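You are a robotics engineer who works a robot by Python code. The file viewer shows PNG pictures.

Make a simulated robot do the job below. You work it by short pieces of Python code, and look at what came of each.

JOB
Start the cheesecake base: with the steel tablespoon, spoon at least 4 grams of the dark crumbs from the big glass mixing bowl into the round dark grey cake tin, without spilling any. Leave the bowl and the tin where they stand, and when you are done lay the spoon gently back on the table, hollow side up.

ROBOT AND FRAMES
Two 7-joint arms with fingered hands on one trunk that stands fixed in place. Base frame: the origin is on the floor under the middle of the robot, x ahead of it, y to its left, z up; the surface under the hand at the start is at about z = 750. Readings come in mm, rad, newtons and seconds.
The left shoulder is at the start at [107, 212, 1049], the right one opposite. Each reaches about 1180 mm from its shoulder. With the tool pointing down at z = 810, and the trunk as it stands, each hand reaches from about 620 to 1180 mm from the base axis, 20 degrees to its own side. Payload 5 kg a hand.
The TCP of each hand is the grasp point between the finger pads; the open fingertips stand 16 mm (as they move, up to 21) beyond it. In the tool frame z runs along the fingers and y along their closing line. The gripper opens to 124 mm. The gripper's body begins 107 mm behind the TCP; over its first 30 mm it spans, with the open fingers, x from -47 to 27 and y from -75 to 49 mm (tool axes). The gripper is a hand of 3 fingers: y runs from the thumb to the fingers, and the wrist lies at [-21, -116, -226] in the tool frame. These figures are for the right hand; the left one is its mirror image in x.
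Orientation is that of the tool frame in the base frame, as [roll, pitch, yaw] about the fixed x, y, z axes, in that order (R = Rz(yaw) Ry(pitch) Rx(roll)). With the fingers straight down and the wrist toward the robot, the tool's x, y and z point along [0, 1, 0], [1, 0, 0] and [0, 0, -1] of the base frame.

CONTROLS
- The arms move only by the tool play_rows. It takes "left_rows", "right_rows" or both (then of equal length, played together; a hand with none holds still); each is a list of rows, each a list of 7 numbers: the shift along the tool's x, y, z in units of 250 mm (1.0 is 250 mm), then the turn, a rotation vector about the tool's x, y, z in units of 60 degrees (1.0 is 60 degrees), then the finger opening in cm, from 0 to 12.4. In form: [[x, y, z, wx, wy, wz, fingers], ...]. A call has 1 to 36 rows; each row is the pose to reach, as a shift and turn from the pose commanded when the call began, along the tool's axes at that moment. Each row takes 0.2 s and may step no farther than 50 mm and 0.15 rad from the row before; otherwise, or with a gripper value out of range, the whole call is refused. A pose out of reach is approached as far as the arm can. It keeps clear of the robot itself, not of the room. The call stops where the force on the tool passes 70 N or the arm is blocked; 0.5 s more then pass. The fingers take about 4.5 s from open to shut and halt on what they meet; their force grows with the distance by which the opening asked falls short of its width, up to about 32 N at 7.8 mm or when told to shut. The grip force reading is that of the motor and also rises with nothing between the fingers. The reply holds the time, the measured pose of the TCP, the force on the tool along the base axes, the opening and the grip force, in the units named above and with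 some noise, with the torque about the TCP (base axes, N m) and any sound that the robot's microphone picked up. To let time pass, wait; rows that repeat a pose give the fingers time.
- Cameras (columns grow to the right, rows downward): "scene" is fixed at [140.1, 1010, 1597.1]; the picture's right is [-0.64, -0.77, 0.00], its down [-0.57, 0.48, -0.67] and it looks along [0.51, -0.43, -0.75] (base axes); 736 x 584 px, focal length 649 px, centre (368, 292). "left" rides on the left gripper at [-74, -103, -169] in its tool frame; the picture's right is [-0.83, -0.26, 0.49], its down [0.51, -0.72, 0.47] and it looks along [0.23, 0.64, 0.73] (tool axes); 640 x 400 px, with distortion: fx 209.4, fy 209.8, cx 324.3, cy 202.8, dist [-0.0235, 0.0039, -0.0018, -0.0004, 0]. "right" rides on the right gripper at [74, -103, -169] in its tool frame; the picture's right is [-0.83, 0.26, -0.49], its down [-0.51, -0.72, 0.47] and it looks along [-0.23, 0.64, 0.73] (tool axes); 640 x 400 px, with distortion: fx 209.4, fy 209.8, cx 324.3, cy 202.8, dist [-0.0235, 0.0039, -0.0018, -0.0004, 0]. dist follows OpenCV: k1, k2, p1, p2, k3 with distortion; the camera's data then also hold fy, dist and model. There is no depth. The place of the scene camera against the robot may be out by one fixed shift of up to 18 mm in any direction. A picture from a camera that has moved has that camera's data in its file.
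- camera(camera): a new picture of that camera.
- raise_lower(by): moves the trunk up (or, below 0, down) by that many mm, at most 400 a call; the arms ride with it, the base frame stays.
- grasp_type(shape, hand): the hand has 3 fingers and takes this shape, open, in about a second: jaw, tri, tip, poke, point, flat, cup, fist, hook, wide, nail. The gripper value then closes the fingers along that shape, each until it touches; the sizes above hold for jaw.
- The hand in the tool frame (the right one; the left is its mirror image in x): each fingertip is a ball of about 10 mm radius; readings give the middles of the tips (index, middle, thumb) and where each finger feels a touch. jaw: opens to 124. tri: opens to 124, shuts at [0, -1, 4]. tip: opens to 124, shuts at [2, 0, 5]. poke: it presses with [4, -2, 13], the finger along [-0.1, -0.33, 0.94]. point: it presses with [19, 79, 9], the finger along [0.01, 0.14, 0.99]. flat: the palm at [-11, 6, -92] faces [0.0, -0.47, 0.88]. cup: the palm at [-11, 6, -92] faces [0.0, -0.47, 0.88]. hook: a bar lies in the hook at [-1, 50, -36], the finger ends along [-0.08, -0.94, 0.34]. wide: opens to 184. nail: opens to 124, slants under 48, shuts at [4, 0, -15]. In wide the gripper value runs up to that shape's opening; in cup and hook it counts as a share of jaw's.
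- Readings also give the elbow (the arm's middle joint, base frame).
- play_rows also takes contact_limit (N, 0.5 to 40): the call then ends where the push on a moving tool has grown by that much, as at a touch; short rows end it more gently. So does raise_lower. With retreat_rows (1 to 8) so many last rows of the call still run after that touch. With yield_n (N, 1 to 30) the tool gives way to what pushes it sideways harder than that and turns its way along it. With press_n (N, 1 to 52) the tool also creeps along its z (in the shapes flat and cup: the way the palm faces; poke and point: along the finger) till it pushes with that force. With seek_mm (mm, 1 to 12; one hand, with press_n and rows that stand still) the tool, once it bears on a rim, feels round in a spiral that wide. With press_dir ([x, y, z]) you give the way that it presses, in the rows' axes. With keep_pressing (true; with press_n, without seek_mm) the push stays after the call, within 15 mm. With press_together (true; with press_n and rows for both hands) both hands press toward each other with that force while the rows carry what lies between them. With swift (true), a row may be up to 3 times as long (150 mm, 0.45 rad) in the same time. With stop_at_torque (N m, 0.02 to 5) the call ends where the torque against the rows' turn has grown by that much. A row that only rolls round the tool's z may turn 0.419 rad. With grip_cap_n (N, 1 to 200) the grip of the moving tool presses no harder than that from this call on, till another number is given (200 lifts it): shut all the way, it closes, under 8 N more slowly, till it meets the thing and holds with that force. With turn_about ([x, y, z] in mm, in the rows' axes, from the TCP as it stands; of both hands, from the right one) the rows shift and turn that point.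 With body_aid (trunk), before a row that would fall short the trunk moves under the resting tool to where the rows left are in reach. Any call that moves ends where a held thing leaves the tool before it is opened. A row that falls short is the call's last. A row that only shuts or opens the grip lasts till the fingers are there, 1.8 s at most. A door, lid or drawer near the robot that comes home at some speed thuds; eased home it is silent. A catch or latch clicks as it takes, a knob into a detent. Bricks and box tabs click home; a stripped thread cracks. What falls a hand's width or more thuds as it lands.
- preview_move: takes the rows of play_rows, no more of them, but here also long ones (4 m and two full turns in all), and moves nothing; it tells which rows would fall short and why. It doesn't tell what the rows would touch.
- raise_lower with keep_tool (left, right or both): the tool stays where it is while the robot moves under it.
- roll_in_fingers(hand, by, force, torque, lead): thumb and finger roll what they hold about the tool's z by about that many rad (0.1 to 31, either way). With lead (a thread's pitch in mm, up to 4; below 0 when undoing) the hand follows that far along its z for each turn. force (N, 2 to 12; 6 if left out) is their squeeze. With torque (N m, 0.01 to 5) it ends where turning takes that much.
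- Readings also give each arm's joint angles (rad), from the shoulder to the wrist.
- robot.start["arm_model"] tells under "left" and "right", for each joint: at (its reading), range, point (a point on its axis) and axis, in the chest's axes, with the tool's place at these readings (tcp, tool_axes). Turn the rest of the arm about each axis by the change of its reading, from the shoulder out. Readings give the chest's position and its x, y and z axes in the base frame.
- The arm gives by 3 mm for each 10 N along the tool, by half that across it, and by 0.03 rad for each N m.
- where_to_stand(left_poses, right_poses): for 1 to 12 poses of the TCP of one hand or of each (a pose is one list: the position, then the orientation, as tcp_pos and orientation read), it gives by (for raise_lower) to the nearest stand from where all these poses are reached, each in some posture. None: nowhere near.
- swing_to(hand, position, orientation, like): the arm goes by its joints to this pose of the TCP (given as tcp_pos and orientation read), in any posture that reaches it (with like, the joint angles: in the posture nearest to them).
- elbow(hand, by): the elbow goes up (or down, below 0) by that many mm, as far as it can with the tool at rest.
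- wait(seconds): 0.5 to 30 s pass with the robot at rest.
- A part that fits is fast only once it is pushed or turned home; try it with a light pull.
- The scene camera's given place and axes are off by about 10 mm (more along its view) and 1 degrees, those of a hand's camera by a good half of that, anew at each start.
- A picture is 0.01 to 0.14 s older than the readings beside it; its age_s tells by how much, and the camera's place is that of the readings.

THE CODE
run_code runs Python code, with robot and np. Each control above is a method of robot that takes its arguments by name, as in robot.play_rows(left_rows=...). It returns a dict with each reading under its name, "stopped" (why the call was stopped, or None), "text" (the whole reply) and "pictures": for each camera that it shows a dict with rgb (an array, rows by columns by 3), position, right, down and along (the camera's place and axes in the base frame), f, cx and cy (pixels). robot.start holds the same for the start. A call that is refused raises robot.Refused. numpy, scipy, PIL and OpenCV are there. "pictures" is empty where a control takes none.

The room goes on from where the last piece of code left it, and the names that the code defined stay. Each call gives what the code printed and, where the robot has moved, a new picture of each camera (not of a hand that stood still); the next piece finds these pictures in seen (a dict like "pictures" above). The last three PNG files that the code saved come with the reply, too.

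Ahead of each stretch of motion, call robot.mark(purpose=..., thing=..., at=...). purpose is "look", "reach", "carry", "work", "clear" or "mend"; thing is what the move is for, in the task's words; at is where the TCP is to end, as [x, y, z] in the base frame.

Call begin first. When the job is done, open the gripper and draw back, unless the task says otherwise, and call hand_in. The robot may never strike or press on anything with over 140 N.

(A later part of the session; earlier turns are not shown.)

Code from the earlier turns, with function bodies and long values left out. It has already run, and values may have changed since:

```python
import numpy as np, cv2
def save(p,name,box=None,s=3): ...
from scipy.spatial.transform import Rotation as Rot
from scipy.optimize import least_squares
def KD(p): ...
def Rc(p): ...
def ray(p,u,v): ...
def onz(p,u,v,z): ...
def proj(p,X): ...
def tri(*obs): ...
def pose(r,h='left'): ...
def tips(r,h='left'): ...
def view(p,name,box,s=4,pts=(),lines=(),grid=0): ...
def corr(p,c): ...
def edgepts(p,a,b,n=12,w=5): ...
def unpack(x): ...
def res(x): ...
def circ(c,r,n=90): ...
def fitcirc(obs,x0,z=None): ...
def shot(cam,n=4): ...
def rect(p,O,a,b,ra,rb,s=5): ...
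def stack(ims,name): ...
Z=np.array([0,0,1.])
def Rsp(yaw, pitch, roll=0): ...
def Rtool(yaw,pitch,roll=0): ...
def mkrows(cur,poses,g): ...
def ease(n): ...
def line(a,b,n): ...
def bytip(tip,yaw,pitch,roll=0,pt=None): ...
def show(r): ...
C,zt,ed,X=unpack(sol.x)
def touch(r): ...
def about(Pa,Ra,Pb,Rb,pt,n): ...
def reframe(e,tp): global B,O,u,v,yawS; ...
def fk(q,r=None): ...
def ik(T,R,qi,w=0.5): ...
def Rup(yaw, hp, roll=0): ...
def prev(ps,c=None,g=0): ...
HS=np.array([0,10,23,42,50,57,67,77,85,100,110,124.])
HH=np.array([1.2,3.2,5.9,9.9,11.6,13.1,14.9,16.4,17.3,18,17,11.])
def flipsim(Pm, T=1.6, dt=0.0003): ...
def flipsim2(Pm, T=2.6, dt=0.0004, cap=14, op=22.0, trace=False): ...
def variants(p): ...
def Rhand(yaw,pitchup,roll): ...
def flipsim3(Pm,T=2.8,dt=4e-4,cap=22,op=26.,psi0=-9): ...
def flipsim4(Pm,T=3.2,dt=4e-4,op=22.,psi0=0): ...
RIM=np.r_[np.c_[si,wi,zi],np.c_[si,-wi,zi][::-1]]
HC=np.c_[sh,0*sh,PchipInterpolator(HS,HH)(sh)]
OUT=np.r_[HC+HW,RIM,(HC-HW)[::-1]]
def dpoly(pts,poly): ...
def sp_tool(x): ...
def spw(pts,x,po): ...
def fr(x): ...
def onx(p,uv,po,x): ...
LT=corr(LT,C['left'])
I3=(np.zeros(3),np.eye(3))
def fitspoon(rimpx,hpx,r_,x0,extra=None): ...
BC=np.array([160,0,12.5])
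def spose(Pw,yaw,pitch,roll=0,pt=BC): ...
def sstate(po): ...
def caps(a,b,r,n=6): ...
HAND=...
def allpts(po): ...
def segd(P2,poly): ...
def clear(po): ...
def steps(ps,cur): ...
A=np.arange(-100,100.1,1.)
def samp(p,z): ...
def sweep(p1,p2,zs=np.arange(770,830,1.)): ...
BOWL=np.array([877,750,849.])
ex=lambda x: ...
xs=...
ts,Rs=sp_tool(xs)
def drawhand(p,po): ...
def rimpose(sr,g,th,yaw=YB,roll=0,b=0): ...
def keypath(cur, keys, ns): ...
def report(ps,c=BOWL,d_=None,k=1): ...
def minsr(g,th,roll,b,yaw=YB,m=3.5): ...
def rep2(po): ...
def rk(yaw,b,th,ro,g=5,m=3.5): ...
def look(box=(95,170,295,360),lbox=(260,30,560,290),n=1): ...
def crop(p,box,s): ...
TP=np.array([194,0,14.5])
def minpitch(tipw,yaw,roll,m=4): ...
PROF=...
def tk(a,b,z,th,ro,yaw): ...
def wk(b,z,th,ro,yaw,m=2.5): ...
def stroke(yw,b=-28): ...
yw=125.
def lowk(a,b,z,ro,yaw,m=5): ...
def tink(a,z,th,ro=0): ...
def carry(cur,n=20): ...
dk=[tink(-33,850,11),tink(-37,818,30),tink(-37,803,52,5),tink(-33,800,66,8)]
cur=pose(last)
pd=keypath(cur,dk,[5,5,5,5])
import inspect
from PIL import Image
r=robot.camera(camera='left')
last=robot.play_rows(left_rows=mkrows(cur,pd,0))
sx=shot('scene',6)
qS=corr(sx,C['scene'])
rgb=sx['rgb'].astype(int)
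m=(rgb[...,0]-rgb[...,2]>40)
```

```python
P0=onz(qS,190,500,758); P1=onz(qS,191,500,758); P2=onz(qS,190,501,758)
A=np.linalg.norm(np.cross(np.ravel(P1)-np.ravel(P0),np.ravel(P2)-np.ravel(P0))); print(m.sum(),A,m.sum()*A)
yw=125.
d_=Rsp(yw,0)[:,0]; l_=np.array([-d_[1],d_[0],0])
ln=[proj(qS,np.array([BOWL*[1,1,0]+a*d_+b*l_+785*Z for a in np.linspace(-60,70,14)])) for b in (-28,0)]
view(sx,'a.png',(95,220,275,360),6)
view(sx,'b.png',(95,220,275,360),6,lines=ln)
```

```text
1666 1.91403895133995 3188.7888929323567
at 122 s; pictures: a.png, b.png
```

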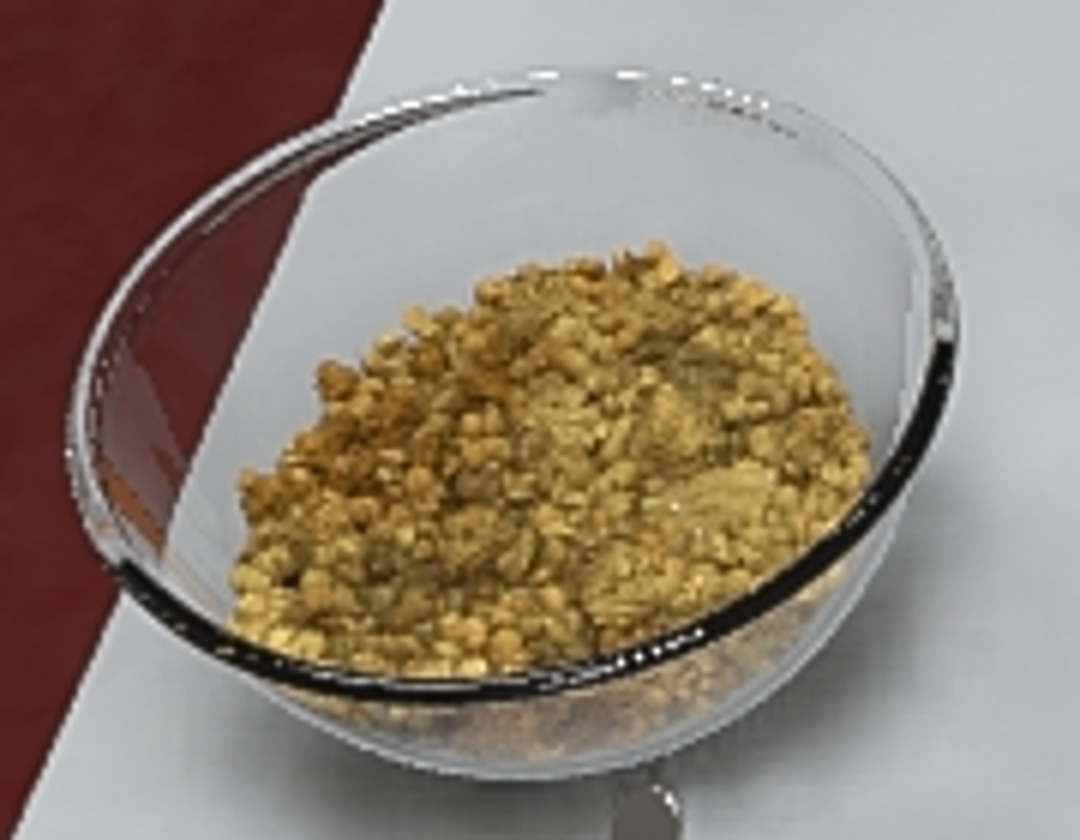

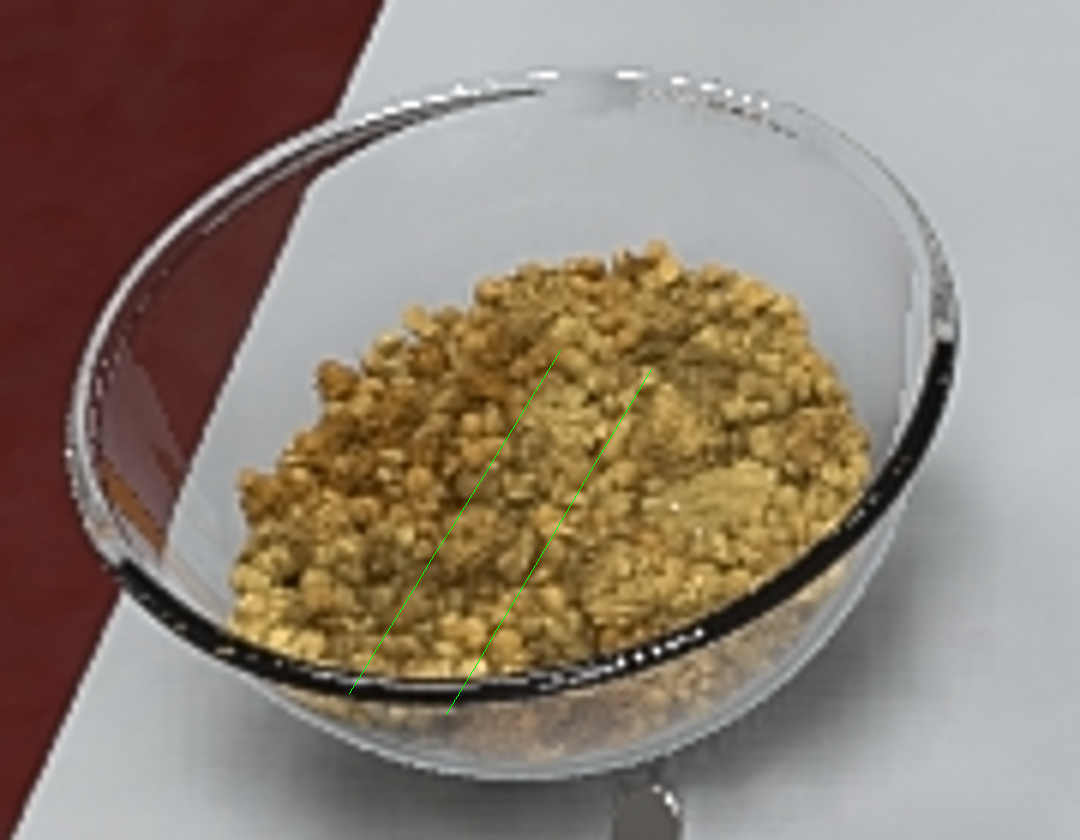

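```python
Lx=shot('left',8); sx=shot('scene',8); qS=corr(sx,C['scene'])
def gam(p,g=.55):
    q=dict(p); q['rgb']=(255*(p['rgb']/255.)**g).astype(np.uint8); return q
view(gam(Lx),'a.png',(315,130,445,260),9,grid=10)
view(gam(sx),'b.png',(170,340,235,490),8,grid=10)
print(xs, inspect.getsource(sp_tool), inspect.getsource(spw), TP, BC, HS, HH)
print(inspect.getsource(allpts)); print(HAND)
```

```text
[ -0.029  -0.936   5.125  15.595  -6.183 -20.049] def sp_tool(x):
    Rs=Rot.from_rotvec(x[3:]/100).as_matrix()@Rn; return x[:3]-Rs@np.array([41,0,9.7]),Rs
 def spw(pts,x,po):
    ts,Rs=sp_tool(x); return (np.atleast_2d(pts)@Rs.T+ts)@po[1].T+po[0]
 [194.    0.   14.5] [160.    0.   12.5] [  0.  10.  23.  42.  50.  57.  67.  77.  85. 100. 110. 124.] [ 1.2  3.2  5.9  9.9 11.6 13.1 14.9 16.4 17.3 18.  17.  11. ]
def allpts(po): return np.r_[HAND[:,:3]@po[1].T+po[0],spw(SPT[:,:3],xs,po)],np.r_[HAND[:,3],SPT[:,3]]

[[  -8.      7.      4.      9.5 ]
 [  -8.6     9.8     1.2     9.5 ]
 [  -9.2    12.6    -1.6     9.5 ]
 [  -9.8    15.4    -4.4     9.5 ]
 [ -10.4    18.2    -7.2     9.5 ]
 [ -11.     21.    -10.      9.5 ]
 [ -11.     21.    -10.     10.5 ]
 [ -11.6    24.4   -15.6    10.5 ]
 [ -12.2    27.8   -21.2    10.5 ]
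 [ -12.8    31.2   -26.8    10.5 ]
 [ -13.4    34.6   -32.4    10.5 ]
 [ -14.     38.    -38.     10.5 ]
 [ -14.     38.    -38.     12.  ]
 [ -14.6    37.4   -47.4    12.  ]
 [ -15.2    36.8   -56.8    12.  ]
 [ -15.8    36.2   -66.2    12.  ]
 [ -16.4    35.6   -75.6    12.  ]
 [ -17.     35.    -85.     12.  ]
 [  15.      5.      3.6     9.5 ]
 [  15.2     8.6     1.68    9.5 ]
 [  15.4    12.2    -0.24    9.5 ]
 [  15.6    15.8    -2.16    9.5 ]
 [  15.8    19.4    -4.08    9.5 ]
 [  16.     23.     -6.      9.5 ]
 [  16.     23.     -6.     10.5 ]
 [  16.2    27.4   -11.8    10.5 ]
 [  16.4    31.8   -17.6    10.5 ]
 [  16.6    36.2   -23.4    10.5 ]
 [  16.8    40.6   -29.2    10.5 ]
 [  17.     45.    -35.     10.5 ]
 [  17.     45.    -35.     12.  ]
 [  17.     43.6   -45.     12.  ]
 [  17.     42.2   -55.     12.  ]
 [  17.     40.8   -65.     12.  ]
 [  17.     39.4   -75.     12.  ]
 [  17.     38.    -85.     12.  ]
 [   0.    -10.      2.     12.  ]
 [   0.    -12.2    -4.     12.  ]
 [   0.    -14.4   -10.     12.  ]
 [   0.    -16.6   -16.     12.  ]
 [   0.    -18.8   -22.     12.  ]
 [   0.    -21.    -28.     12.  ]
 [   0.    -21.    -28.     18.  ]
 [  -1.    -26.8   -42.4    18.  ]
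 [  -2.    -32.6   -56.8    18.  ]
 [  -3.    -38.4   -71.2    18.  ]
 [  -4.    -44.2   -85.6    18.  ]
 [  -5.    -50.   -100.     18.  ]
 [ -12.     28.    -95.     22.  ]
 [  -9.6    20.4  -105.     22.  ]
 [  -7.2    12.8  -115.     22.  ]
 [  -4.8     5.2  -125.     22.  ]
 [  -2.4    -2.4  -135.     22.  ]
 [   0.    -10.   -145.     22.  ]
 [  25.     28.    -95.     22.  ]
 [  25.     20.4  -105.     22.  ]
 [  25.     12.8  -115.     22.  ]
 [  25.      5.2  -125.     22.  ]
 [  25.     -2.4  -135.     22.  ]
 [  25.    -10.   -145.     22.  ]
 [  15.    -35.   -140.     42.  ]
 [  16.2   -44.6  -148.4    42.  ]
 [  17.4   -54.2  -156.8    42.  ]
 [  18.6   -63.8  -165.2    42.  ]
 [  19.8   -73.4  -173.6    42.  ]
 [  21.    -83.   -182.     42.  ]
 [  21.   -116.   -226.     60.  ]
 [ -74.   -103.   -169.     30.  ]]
at 122 s; pictures: a.png, b.png
```

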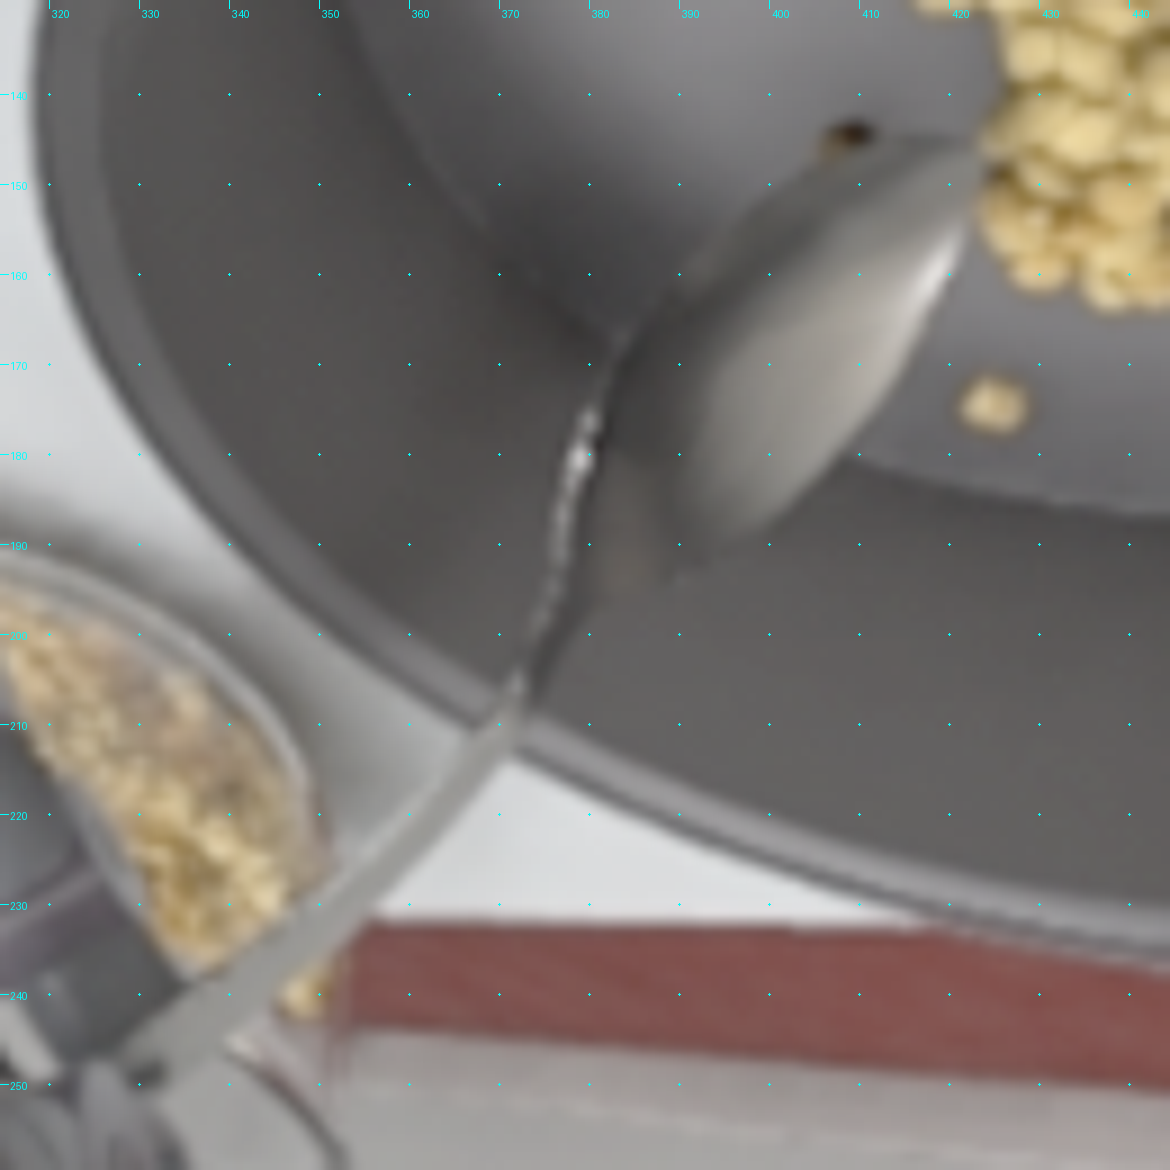

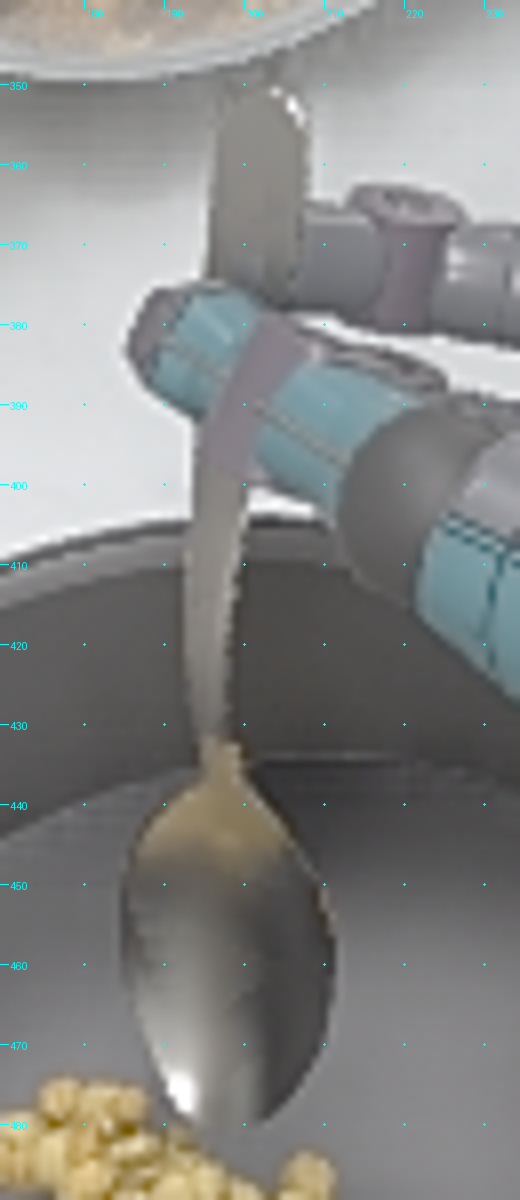

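```python
rimL=np.array([(423,148),(421.5,157),(417,167),(409,180),(400,188),(390,193.5),(377,186),(379,177),(383,167),(391,158),(400,151),(412,145.5),(420,145)],float)
hL=np.array([(335,245),(349,232),(362,220),(370,211),(375,201)],float)
rimS=np.array([(197,480.5),(191.5,477),(186.5,466),(184.5,455),(187,444),(192,438.5),(203,440),(209,450),(211.5,460),(209.5,470),(204,477.5)])
hS=np.array([(202,360),(201.2,372),(196.8,403),(195.5,420),(196,430)])
cur=pose(last)
def fr2(x):
    ts_,Rs_=sp_tool(x[:6]); tl=(np.array(last['left_touch'])-ts_)@Rs_; o=x[6:]
    x6=x[:6]
    return np.r_[dpoly(rimL,proj(LT,spw(RIM,x6,I3))),dpoly(hL,proj(LT,spw(HC,x6,I3))),.7*(tl[:,2]-np.interp(tl[:,0],HS,HH)),
      dpoly(rimS+o,proj(qS,spw(RIM,x6,cur))),dpoly(hS+o,proj(qS,spw(HC,x6,cur))),np.ravel(proj(qS,spw([0,0,1.2],x6,cur)))-(np.array([202.3,350.3])+o),.1*(x6-xs),.3*o]
s=least_squares(fr2,np.r_[xs,0,0]); print(s.x.round(2),s.fun.round(1)); xs2=s.x[:6]
ts2,Rs2=sp_tool(xs2); print(((np.array(last['left_touch'])-ts2)@Rs2).round(1))
print('rel',Rot.from_matrix(Rs.T@Rs2).as_euler('ZYX',degrees=True), 'tip shift in old spoon frame',(spw(TP,xs2,I3)-spw(TP,xs,I3))@Rs)
view(gam(Lx),'a.png',(290,130,445,290),7,lines=[proj(LT,spw(OUT,xs2,I3))])
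view(gam(sx),'b.png',(170,340,235,490),8,lines=[proj(qS,spw(OUT,xs2,cur))-s.x[6:]])
```

```text
[  3.42  -1.37   3.05  14.26  -3.17 -16.76  -0.09  -0.42] [ 0.4 -0.5 -0.3 -0.5  0.3  0.9 -0.   0.2 -0.8 -0.6  0.1  0.   0.5  0.4 -0.2  0.4  0.6 -0.2 -0.5 -0.5  1.   0.5 -0.8  0.3  0.5  0.8 -0.2 -0.2  0.9  0.   0.1
 -0.2 -0.2 -0.8  0.1  0.3  0.   0.5  0.4  0.3 -0.  -0.2 -0.1  0.3  0.3 -0.  -0.1]
[[52.3 -0.3 11.4]
 [29.8  0.6  6.6]
 [40.9  0.2 11.1]]
rel [-1.556 -1.753  1.288] tip shift in old spoon frame [[-3.578 -2.014  4.003]]
at 122 s; pictures: a.png, b.png
```

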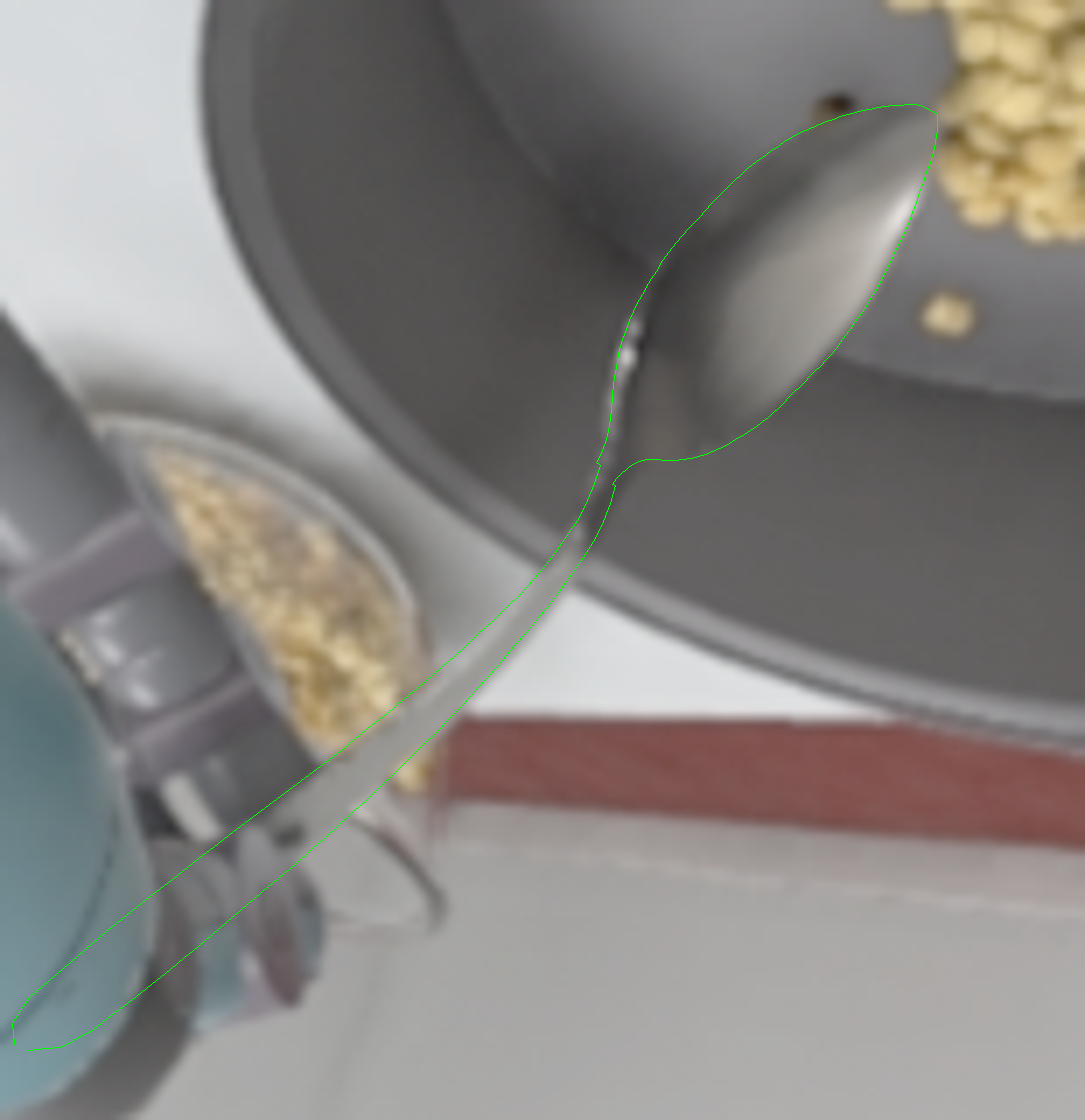

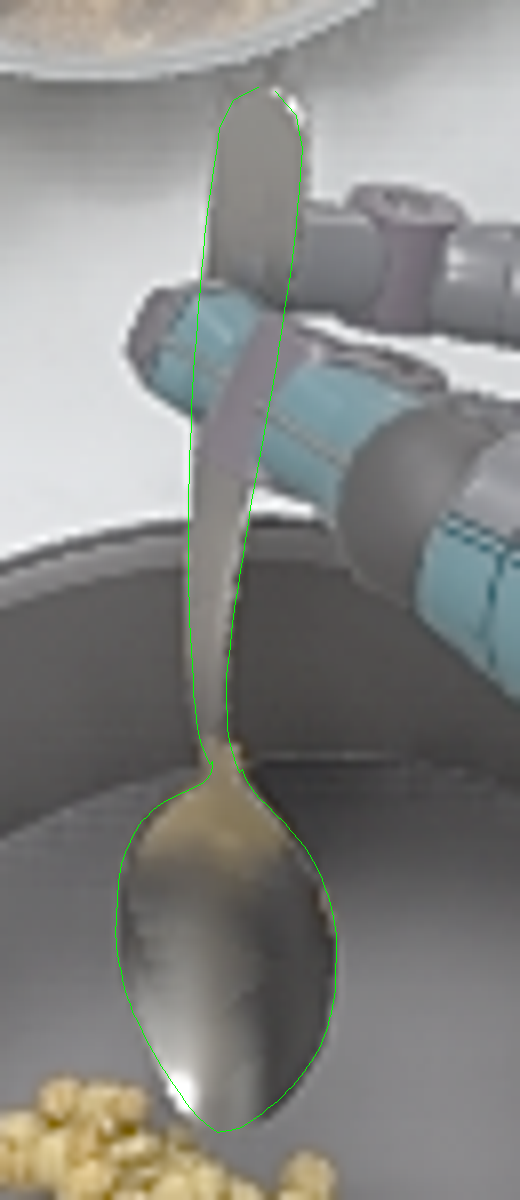

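```python
yw=125.
for b in (-20,-28,-34,-40):
    ks=[tk(-48,b,816,67,10,yw),tk(-36,b,782,67,10,yw),tk(-15,b,760,65,11,yw),tk(15,b,759,59,12,yw),wk(b,760.5,51,12,yw),wk(b,770,43,12,yw),wk(b,785,37,12,yw)]
    lk=[lowk(79,b,798,11,yw),lowk(82,b,809,10,yw),lowk(78,b,822,9,yw),lowk(70,b,840,6,yw),lowk(60,b+5,865,3,yw),lowk(52,b+12,893,0,yw,8)]
    print('b',b)
    for k in ks+lk:
        tp=spw(TP,xs,k)[0]-BOWL*[1,1,0]; print('  ',np.round([tp@d_,tp@l_,tp[2]],1),sstate(k)[1].round(0),clear(k).round(1))
print(PROF)
```

```text
b -20
   [-48. -20. 816.] [125.  67.  10.] [ 58.6  25.3 191.3  64.8]
   [-36. -20. 782.] [125.  67.  10.] [ 24.6  23.2 157.2  30.8]
   [-15. -20. 760.] [125.  65.  11.] [  8.4   3.8 133.8   8.8]
   [ 15. -20. 759.] [125.  59.  12.] [  7.5   2.8 135.2   7.8]
   [ 45.5 -20.  760.5] [125.  51.  12.] [  6.4   2.5 143.6   9.3]
   [ 61. -20. 770.] [125.  43.  12.] [  4.8   2.7 163.7  18.8]
   [ 75. -20. 785.] [125.  37.  12.] [  7.7   2.7 163.8  33.8]
   [ 79. -20. 798.] [125.  32.  11.] [  6.8   5.1 160.5  46.8]
   [ 82. -20. 809.] [125.  28.  10.] [  6.    6.7 157.9  57.5]
   [ 78. -20. 822.] [125.  25.   9.] [  6.9  14.7 161.2  69.4]
   [ 70. -20. 840.] [125.  22.   6.] [  6.6  28.3 169.2  86.3]
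   [ 60. -15. 865.] [125.  18.   3.] [  7.1  47.  179.4 107.5]
   [ 52.  -8. 893.] [125.  10.   0.] [  8.8  60.7 191.2 111.3]
b -28
   [-48. -28. 816.] [125.  67.  10.] [ 58.4  21.4 192.2  64.8]
   [-36. -28. 782.] [125.  67.  10.] [ 24.9  18.7 158.2  30.8]
   [-15. -28. 760.] [125.  65.  11.] [ 10.6   3.8 135.    8.8]
   [ 15. -28. 759.] [125.  59.  12.] [  8.9   2.8 136.4   7.8]
   [ 41.  -28.  760.5] [125.  51.  12.] [ 10.7   2.5 147.    9.3]
   [ 58. -28. 770.] [125.  43.  12.] [  6.7   2.5 166.4  18.8]
   [ 72.5 -28.  785. ] [125.  37.  12.] [  9.1   2.6 170.6  33.8]
   [ 79. -28. 798.] [125.  31.  11.] [  5.6   3.  165.3  46.8]
   [ 82. -28. 809.] [125.  28.  10.] [  7.1   4.6 162.8  57.5]
   [ 78. -28. 822.] [125.  24.   9.] [  6.9  12.5 166.   69.1]
   [ 70. -28. 840.] [125.  20.   6.] [  5.1  25.9 173.9  85.6]
   [ 60. -23. 865.] [125.  17.   3.] [  5.9  44.7 183.8 104.8]
   [ 52. -16. 893.] [125.  10.   0.] [  9.   60.7 195.1 111.3]
b -34
   [-48. -34. 816.] [125.  67.  10.] [ 58.4  18.1 193.   64.8]
   [-36. -34. 782.] [125.  67.  10.] [ 25.2  14.9 159.1  30.8]
   [-15. -34. 760.] [125.  65.  11.] [ 12.8   3.8 136.    8.8]
   [ 15. -34. 759.] [125.  59.  12.] [  9.9   2.8 137.4   7.8]
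   [ 36.  -34.  760.5] [125.  51.  12.] [  7.8   2.6 150.7   9.3]
   [ 54.5 -34.  770. ] [125.  43.  12.] [  7.5   2.7 169.2  18.8]
   [ 70. -34. 785.] [125.  37.  12.] [ 10.3   2.5 176.2  33.8]
   [ 79. -34. 798.] [125.  31.  11.] [  7.4   1.  169.1  46.8]
   [ 82. -34. 809.] [125.  27.  10.] [  5.9   2.6 166.6  57.2]
   [ 78. -34. 822.] [125.  24.   9.] [  7.5  10.4 169.8  69.1]
   [ 70. -34. 840.] [125.  19.   6.] [  5.1  23.7 177.6  85.2]
   [ 60. -29. 865.] [125.  17.   3.] [  6.7  42.5 187.2 104.8]
   [ 52. -22. 893.] [125.  10.   0.] [  9.3  60.7 198.2 111.3]
b -40
   [-48. -40. 816.] [125.  67.  10.] [ 58.3  14.5 193.9  64.8]
   [-36. -40. 782.] [125.  67.  10.] [ 25.3  10.8 160.1  30.8]
   [-15. -40. 760.] [125.  65.  11.] [ 15.3   3.8 137.1   8.8]
   [ 15. -40. 759.] [125.  59.  12.] [ 10.7   2.8 138.5   7.8]
   [ 29.5 -40.  760.5] [125.  51.  12.] [  3.    2.5 155.4   9.3]
   [ 50. -40. 770.] [125.  43.  12.] [  7.9   2.7 172.8  18.8]
   [ 66.5 -40.  785. ] [125.  37.  12.] [ 11.3   2.7 182.7  33.8]
   [ 79. -40. 798.] [125.  30.  11.] [  7.   -1.3 172.9  46.8]
   [ 82. -40. 809.] [125.  26.  10.] [  5.2   0.3 170.4  56.8]
   [ 78. -40. 822.] [125.  23.   9.] [  5.9   7.9 173.6  68.7]
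   [ 70. -40. 840.] [125.  19.   6.] [  6.   20.9 181.3  85.2]
   [ 60. -35. 865.] [125.  16.   3.] [  5.4  39.6 190.6 102. ]
   [ 52. -28. 893.] [125.  10.   0.] [  9.6  60.8 201.4 111.3]
[[  0.  751.5]
 [ 46.  751.5]
 [ 56.5 755.3]
 [ 65.  760.6]
 [ 75.5 770.5]
 [ 83.5 780.2]
 [ 93.2 799.6]
 [100.3 819.8]
 [108.2 839.6]
 [111.  849. ]]
at 122 s; pictures: none, as the robot has not moved
```

```python
b=-32
ks=[tk(-48,b,816,67,10,yw),tk(-38,b,782,67,10,yw),tk(-17,b,760,65,11,yw),tk(13,b,759,59,12,yw),wk(b,760.5,51.5,12,yw),wk(b,770,43,12,yw),wk(b,785,37,12,yw)]
cur=pose(last); t0=spw(TP,xs,cur)[0]; t1=spw(TP,xs,ks[0])[0]; e0=sstate(cur)[1]; e1=sstate(ks[0])[1]
from scipy.interpolate import BSpline
cp=np.array([t0,t0+[5,-3,95],(t0+t1)/2*[1,1,0]+[0,0,915],t1+[-15,8,75],t1])
uu=np.linspace(0,1,400); crv=BSpline([0,0,0,0,.5,1,1,1,1],cp,3)(uu); sl=np.r_[0,np.cumsum(np.linalg.norm(np.diff(crv,axis=0),axis=1))]; sl/=sl[-1]
pg=[spose([np.interp(a,sl,crv[:,i]) for i in range(3)],*(e0+(e1-e0)*a),TP) for a in ease(20)]
for p in pg: print(spw(TP,xs,p)[0].round(0),clear(p).round(0))
print(steps(pg,cur)); print(prev(pg))
```

```text
[604. 893. 773.] [123. 140.  16.  21.]
[605. 893. 782.] [127. 144.  26.  31.]
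[607. 891. 797.] [132. 150.  41.  46.]
[614. 888. 816.] [138. 151.  50.  65.]
[625. 882. 837.] [144. 141.  50.  85.]
[643. 873. 856.] [146. 128.  51. 105.]
[667. 861. 872.] [145. 110.  51. 120.]
[694. 848. 883.] [140.  89.  62. 132.]
[724. 833. 891.] [137.  68.  83. 140.]
[755. 817. 895.] [137.  50. 109. 144.]
[786. 802. 898.] [140.  44. 138. 146.]
[817. 787. 897.] [142.  58. 167. 146.]
[846. 772. 894.] [140.  81. 194. 143.]
[872. 759. 886.] [132. 103. 219. 135.]
[895. 747. 874.] [118.  79. 226. 123.]
[911. 739. 859.] [101.  56. 219. 108.]
[922. 734. 842.] [ 85.  38. 210.  91.]
[928. 731. 829.] [ 71.  27. 201.  77.]
[930. 729. 819.] [ 62.  21. 195.  68.]
[931. 729. 816.] [ 58.  19. 193.  65.]
(np.float64(34.396304708023614), 0.011378912061304812)
every row is in reach
left fingertips at the last pose, as now bent (base frame): [[965.0, 675.0, 945.0], [971.0, 662.0, 962.0], [963.0, 682.0, 963.0]]
at 122 s; pictures: scene
```

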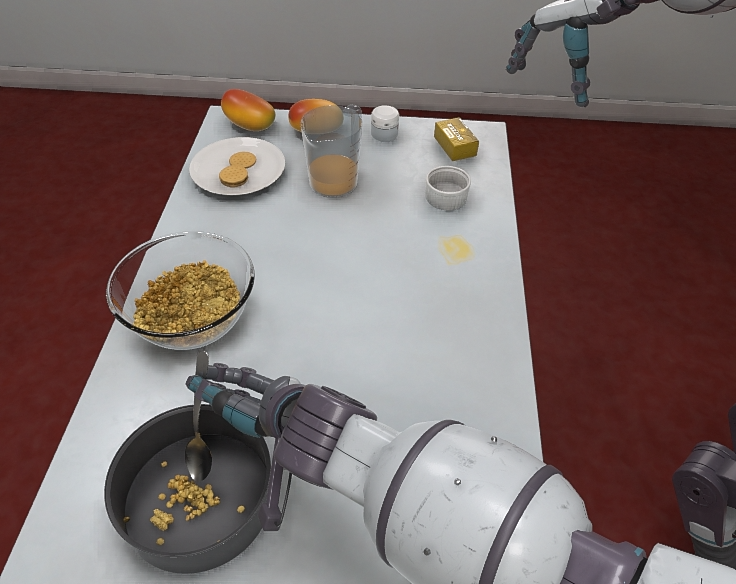

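```python
robot.mark(purpose='carry',thing='steel tablespoon back to the glass mixing bowl',at=[float(v) for v in pg[-1][0]])
last=robot.play_rows(left_rows=mkrows(cur,pg,0)); show(last)
cur=pose(last); err=np.linalg.norm(spw(TP,xs,cur)[0]-spw(TP,xs,ks[0])[0]); print('err',err)
if last['stopped'] is None and err<4:
    ps=keypath(cur,ks[1:],[5,4,4,4,4,4]); cl=np.array([clear(p) for p in ps]); print(cl.min(0))
    if cl[:,0].min()>4 and cl[:,1].min()>0:
        robot.mark(purpose='work',thing='scoop crumbs from the glass mixing bowl with the tablespoon',at=[float(v) for v in ps[-1][0]])
        last=robot.play_rows(left_rows=mkrows(cur,ps,0),contact_limit=4); show(last)
        print(sstate(pose(last)),clear(pose(last)))
Lx,sx=look()
```

```text
stopped: None
t: 127.0
left_tcp_pos: [962.1, 676.5, 954.2]
left_orientation: [-1.748, -0.753, -1.148]
left_contact_force: [0.0, 0.5, -1.4]
left_torque: [0.0, -0.01, 0.03]
left_opening: 1.4
left_grasp_force: 30.0
left_shape: jaw
left_fingertips: [[-6.5, 7.7, 4.2], [15.9, 3.4, 3.3], [1.0, -10.7, 2.2]]
left_touch: [[-7.6, 1.3, 2.8], [14.5, -3.2, 1.0], [2.8, -3.7, 2.9]]
left_joint angles: [1.747, 1.143, -0.75, 1.26, 1.506, -0.873, -2.478]
left_elbow: [316.8, 639.8, 968.7]
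left joints allow a turn about the tool's z of: [2.967, -4.014]
err 2.6619604749830503
[  7.151   2.494 135.615   7.684]
stopped: None
t: 133.4
left_tcp_pos: [929.0, 718.8, 874.2]
left_orientation: [-1.868, -0.249, -1.133]
left_contact_force: [-0.1, -0.5, -0.1]
left_torque: [-0.06, -0.02, 0.02]
left_opening: 2.2
left_grasp_force: 29.9
left_shape: jaw
left_fingertips: [[-6.3, 8.0, 3.7], [15.1, 2.6, 2.4], [1.0, -10.7, 2.2]]
left_touch: [[-8.2, 2.4, 2.2], [13.6, -2.5, 2.1], [2.8, -2.8, 2.9]]
left_joint angles: [1.801, 1.145, -0.902, 1.246, 1.227, -1.101, -2.592]
left_elbow: [317.3, 639.5, 976.5]
left joints allow a turn about the tool's z of: [2.269, -6.283]
(array([879.729, 800.552, 803.57 ]), array([124.473,  37.361,  11.729])) [  9.096   4.469 176.444  33.294]
at 135 s; pictures: scene, left, c.png, b.png
```

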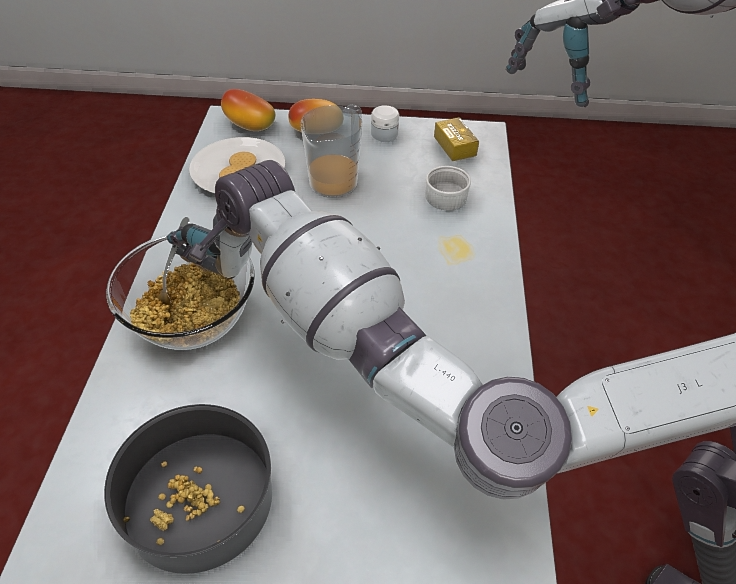

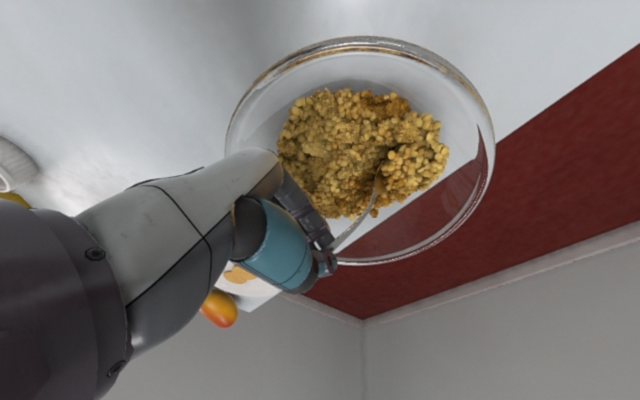

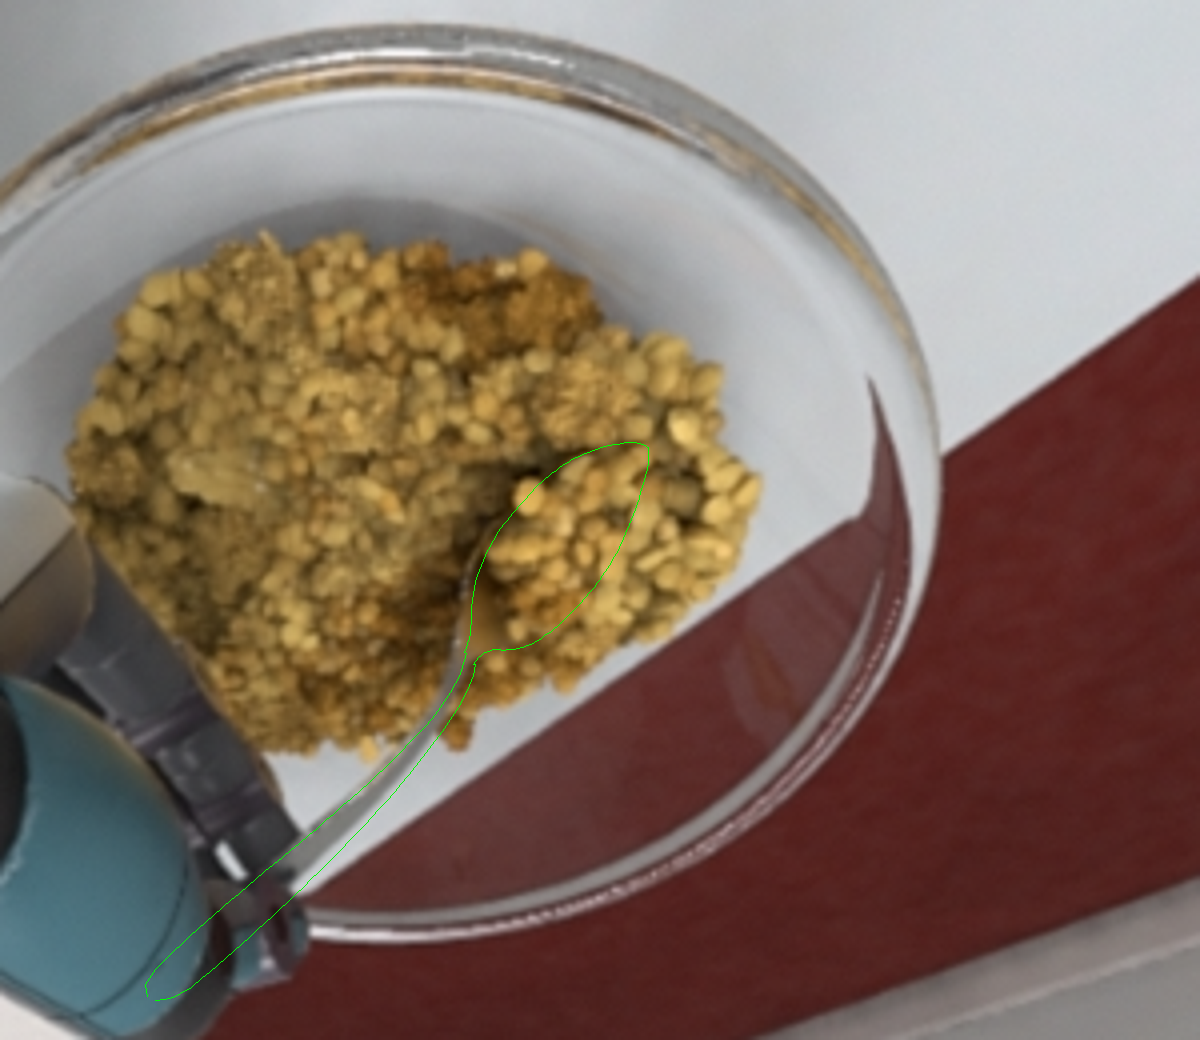

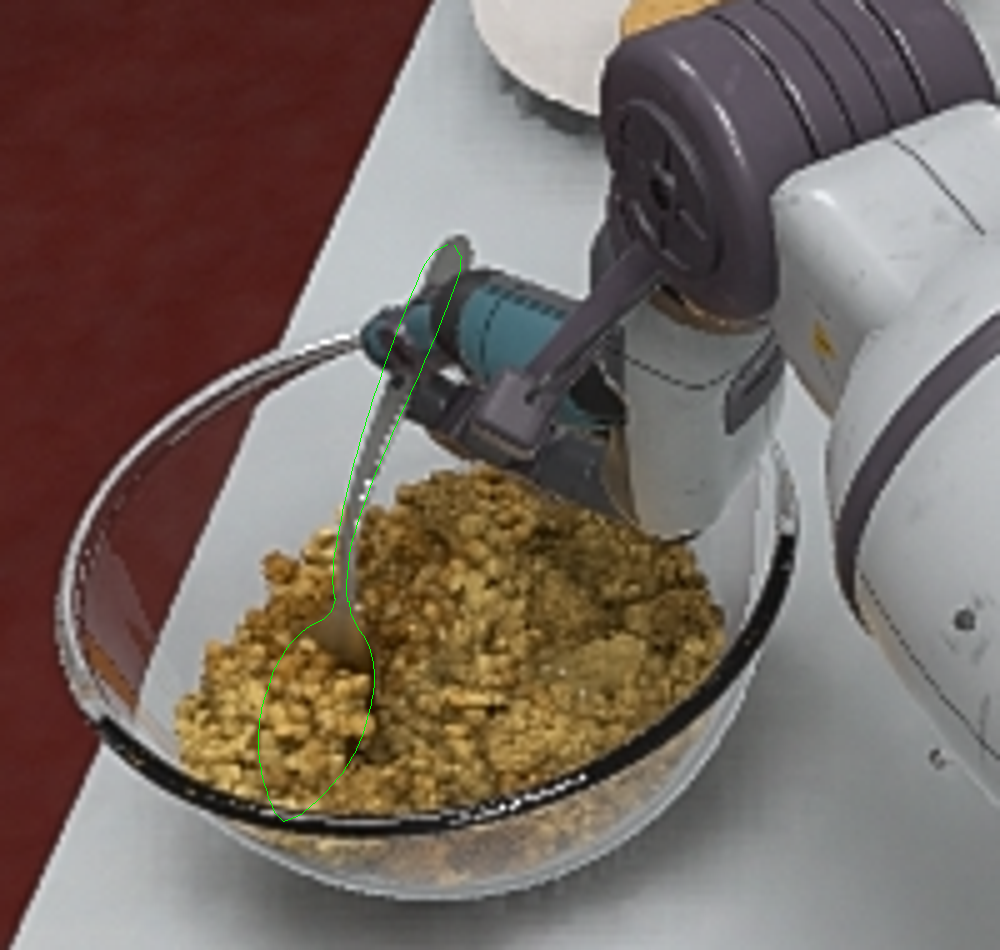

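```python
cur=pose(last)
lk=[lowk(77.5,b,798,11,yw),lowk(80.5,b,809,10,yw),lowk(77,b,822,9,yw),lowk(69,b,840,6,yw),lowk(60,b+6,865,3,yw),lowk(52,b+15,893,0,yw,8)]
pl=keypath(cur,lk,[4,3,3,4,5,7]); cl=np.array([clear(p) for p in pl]); print(cl.min(0))
if cl[:,0].min()>4 and cl[:,1].min()>0:
    robot.mark(purpose='work',thing='lift the spoonful of crumbs out of the glass mixing bowl',at=[float(v) for v in pl[-1][0]])
    last=robot.play_rows(left_rows=mkrows(cur,pl,0),contact_limit=3); show(last)
    print(sstate(pose(last)),clear(pose(last)))
Lx,sx=look()
```

```text
[  5.317   2.95  166.459  34.745]
stopped: None
t: 141.3
left_tcp_pos: [945.6, 675.8, 914.8]
left_orientation: [-1.74, 0.25, -1.04]
left_contact_force: [-1.1, 0.2, -0.5]
left_torque: [-0.04, -0.01, 0.03]
left_opening: 0.6
left_grasp_force: 29.3
left_shape: jaw
left_fingertips: [[-10.3, 6.9, 3.9], [17.1, 3.8, 3.7], [-0.3, -11.4, 1.2]]
left_touch: [[-11.1, 0.7, 4.9], [15.2, -2.9, 2.7], [0.7, -2.7, 3.0]]
left_joint angles: [1.922, 1.033, -1.072, 1.367, 0.681, -1.36, -2.429]
left_elbow: [371.1, 606.1, 981.8]
left joints allow a turn about the tool's z of: [1.745, -5.585]
(array([882.617, 774.935, 897.336]), array([124.964,   9.816,   0.031])) [  9.058  60.751 197.535 111.326]
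at 142 s; pictures: scene, left, c.png, b.png
```

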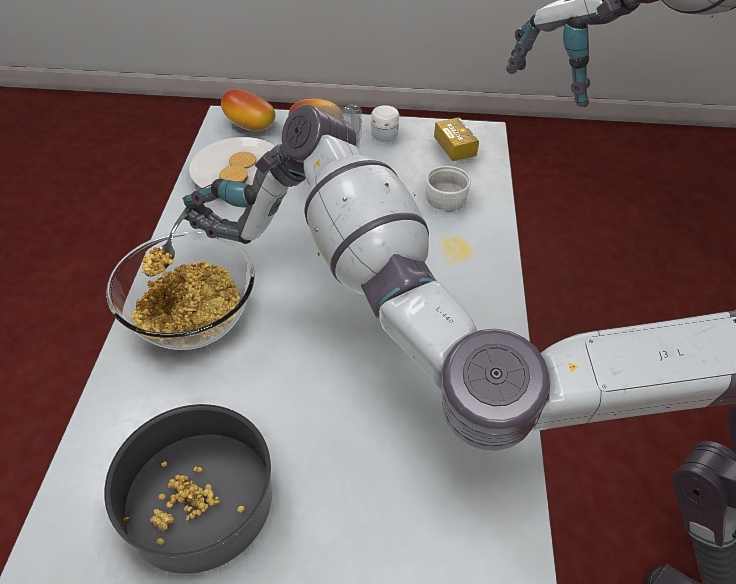

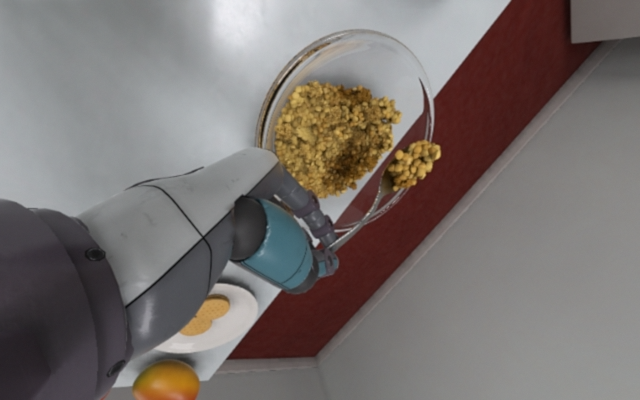

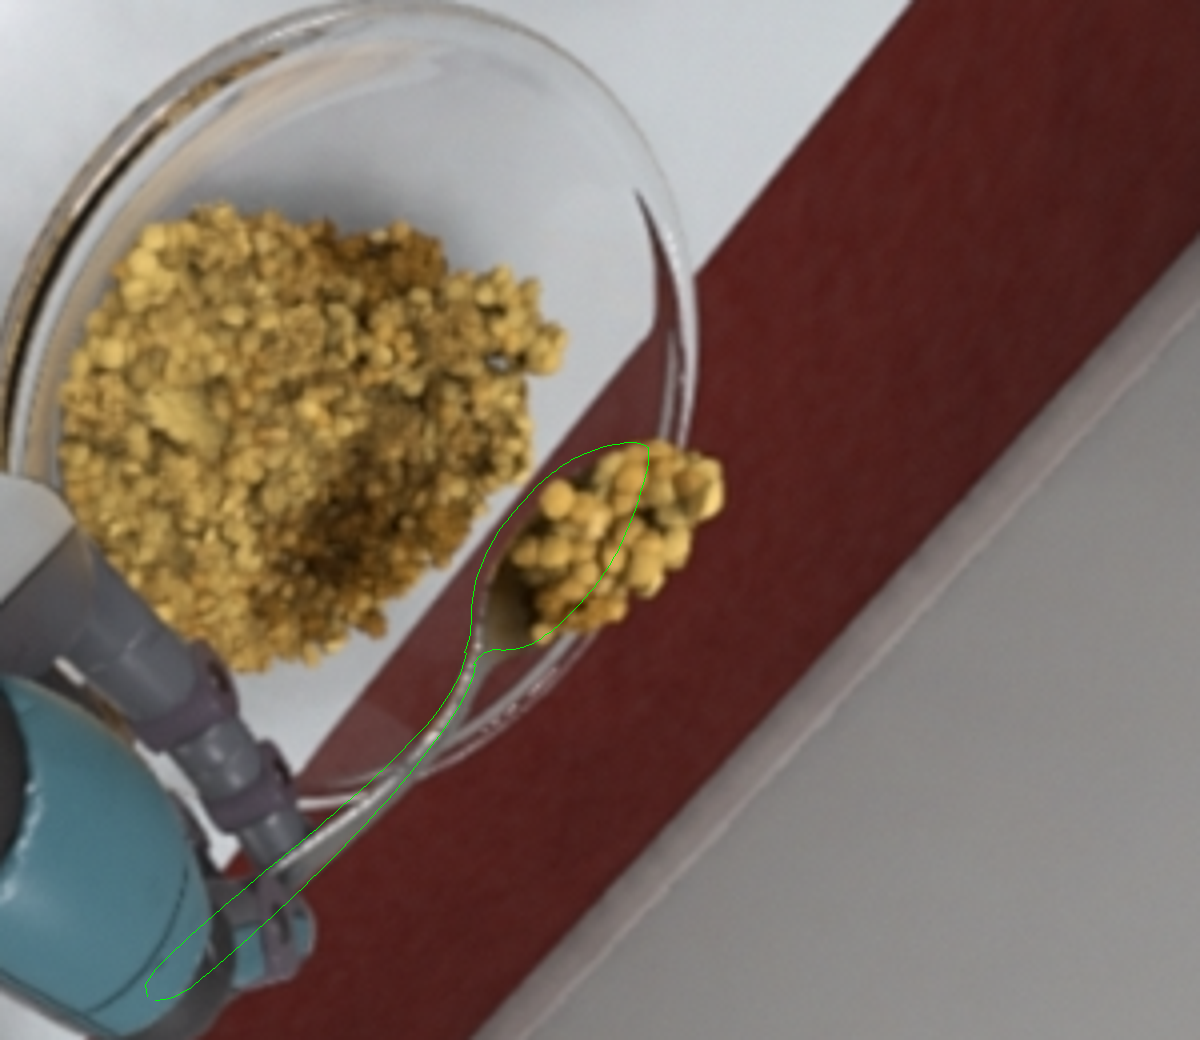

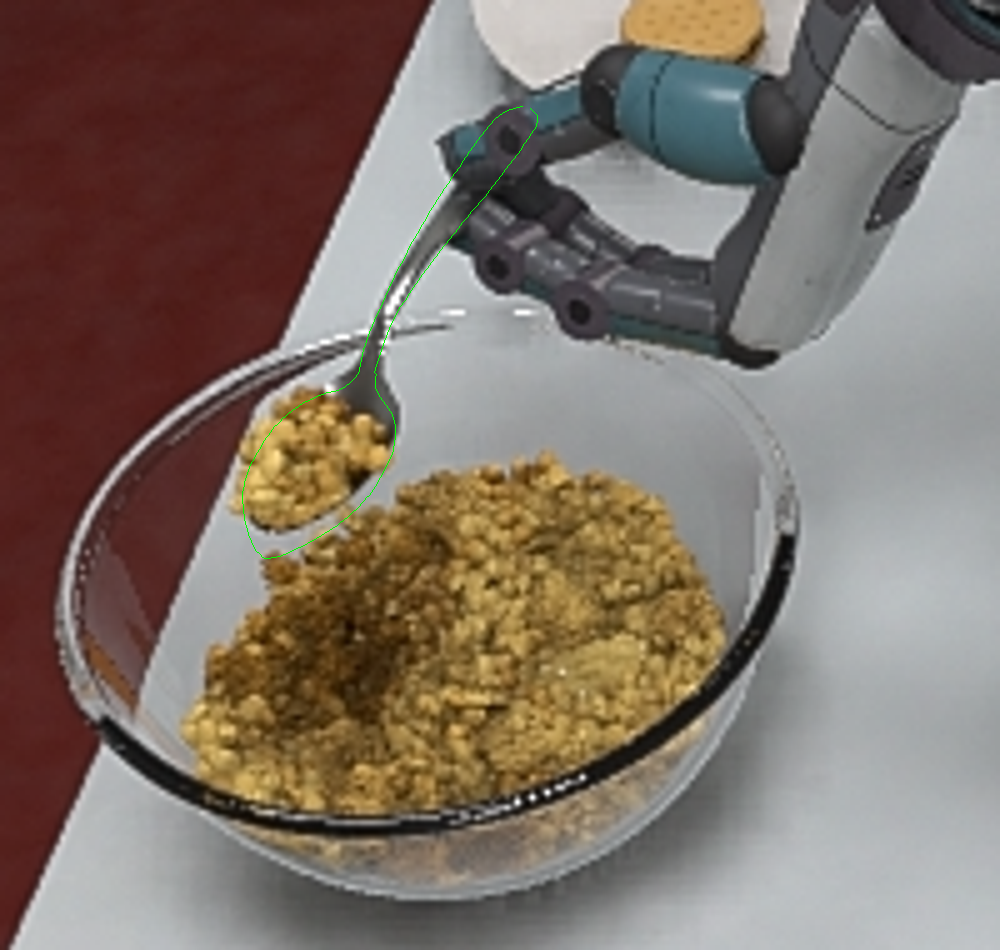

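```python
cur=pose(last)
pc=carry(cur,20); pd=keypath(pc[-1],dk,[4,4,4,4]); pa=pc+pd
cl=np.array([clear(p) for p in pa]); print(cl.min(0),steps(pa,cur)); pv=prev(pa); print(pv)
if cl[:,0].min()>7 and cl[:,2].min()>10 and 'every row is in reach' in pv:
    robot.mark(purpose='carry',thing='spoonful of crumbs from the bowl into the cake tin',at=[float(v) for v in pa[-1][0]])
    last=robot.play_rows(left_rows=mkrows(cur,pa,0)); show(last)
Lx,sx=look(box=(85,330,305,584))
```

```text
[ 8.848 44.265 13.045 18.545] (np.float64(21.219225355304705), 0.10605635739534146)
every row is in reach
left fingertips at the last pose, as now bent (base frame): [[643.0, 843.0, 895.0], [652.0, 827.0, 915.0], [641.0, 847.0, 915.0]]
stopped: None
t: 149.2
left_tcp_pos: [641.7, 839.2, 907.0]
left_orientation: [-1.724, -0.731, -1.017]
left_contact_force: [0.1, -0.8, -1.0]
left_torque: [-0.01, -0.01, -0.01]
left_opening: 2.3
left_grasp_force: 30.0
left_shape: jaw
left_fingertips: [[-8.3, 7.1, 3.3], [12.1, 3.4, 3.2], [-0.3, -11.4, 1.2]]
left_touch: [[-10.1, 1.1, 3.2], [9.3, -3.3, 1.6], [0.6, -3.7, 2.7]]
left_joint angles: [1.97, 1.881, -1.429, 1.674, 2.096, -0.504, -2.775]
left_elbow: [1.6, 677.0, 1085.8]
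left joints allow a turn about the tool's z of: [4.363, -0.524]
at 151 s; pictures: scene, left, c.png, b.png
```

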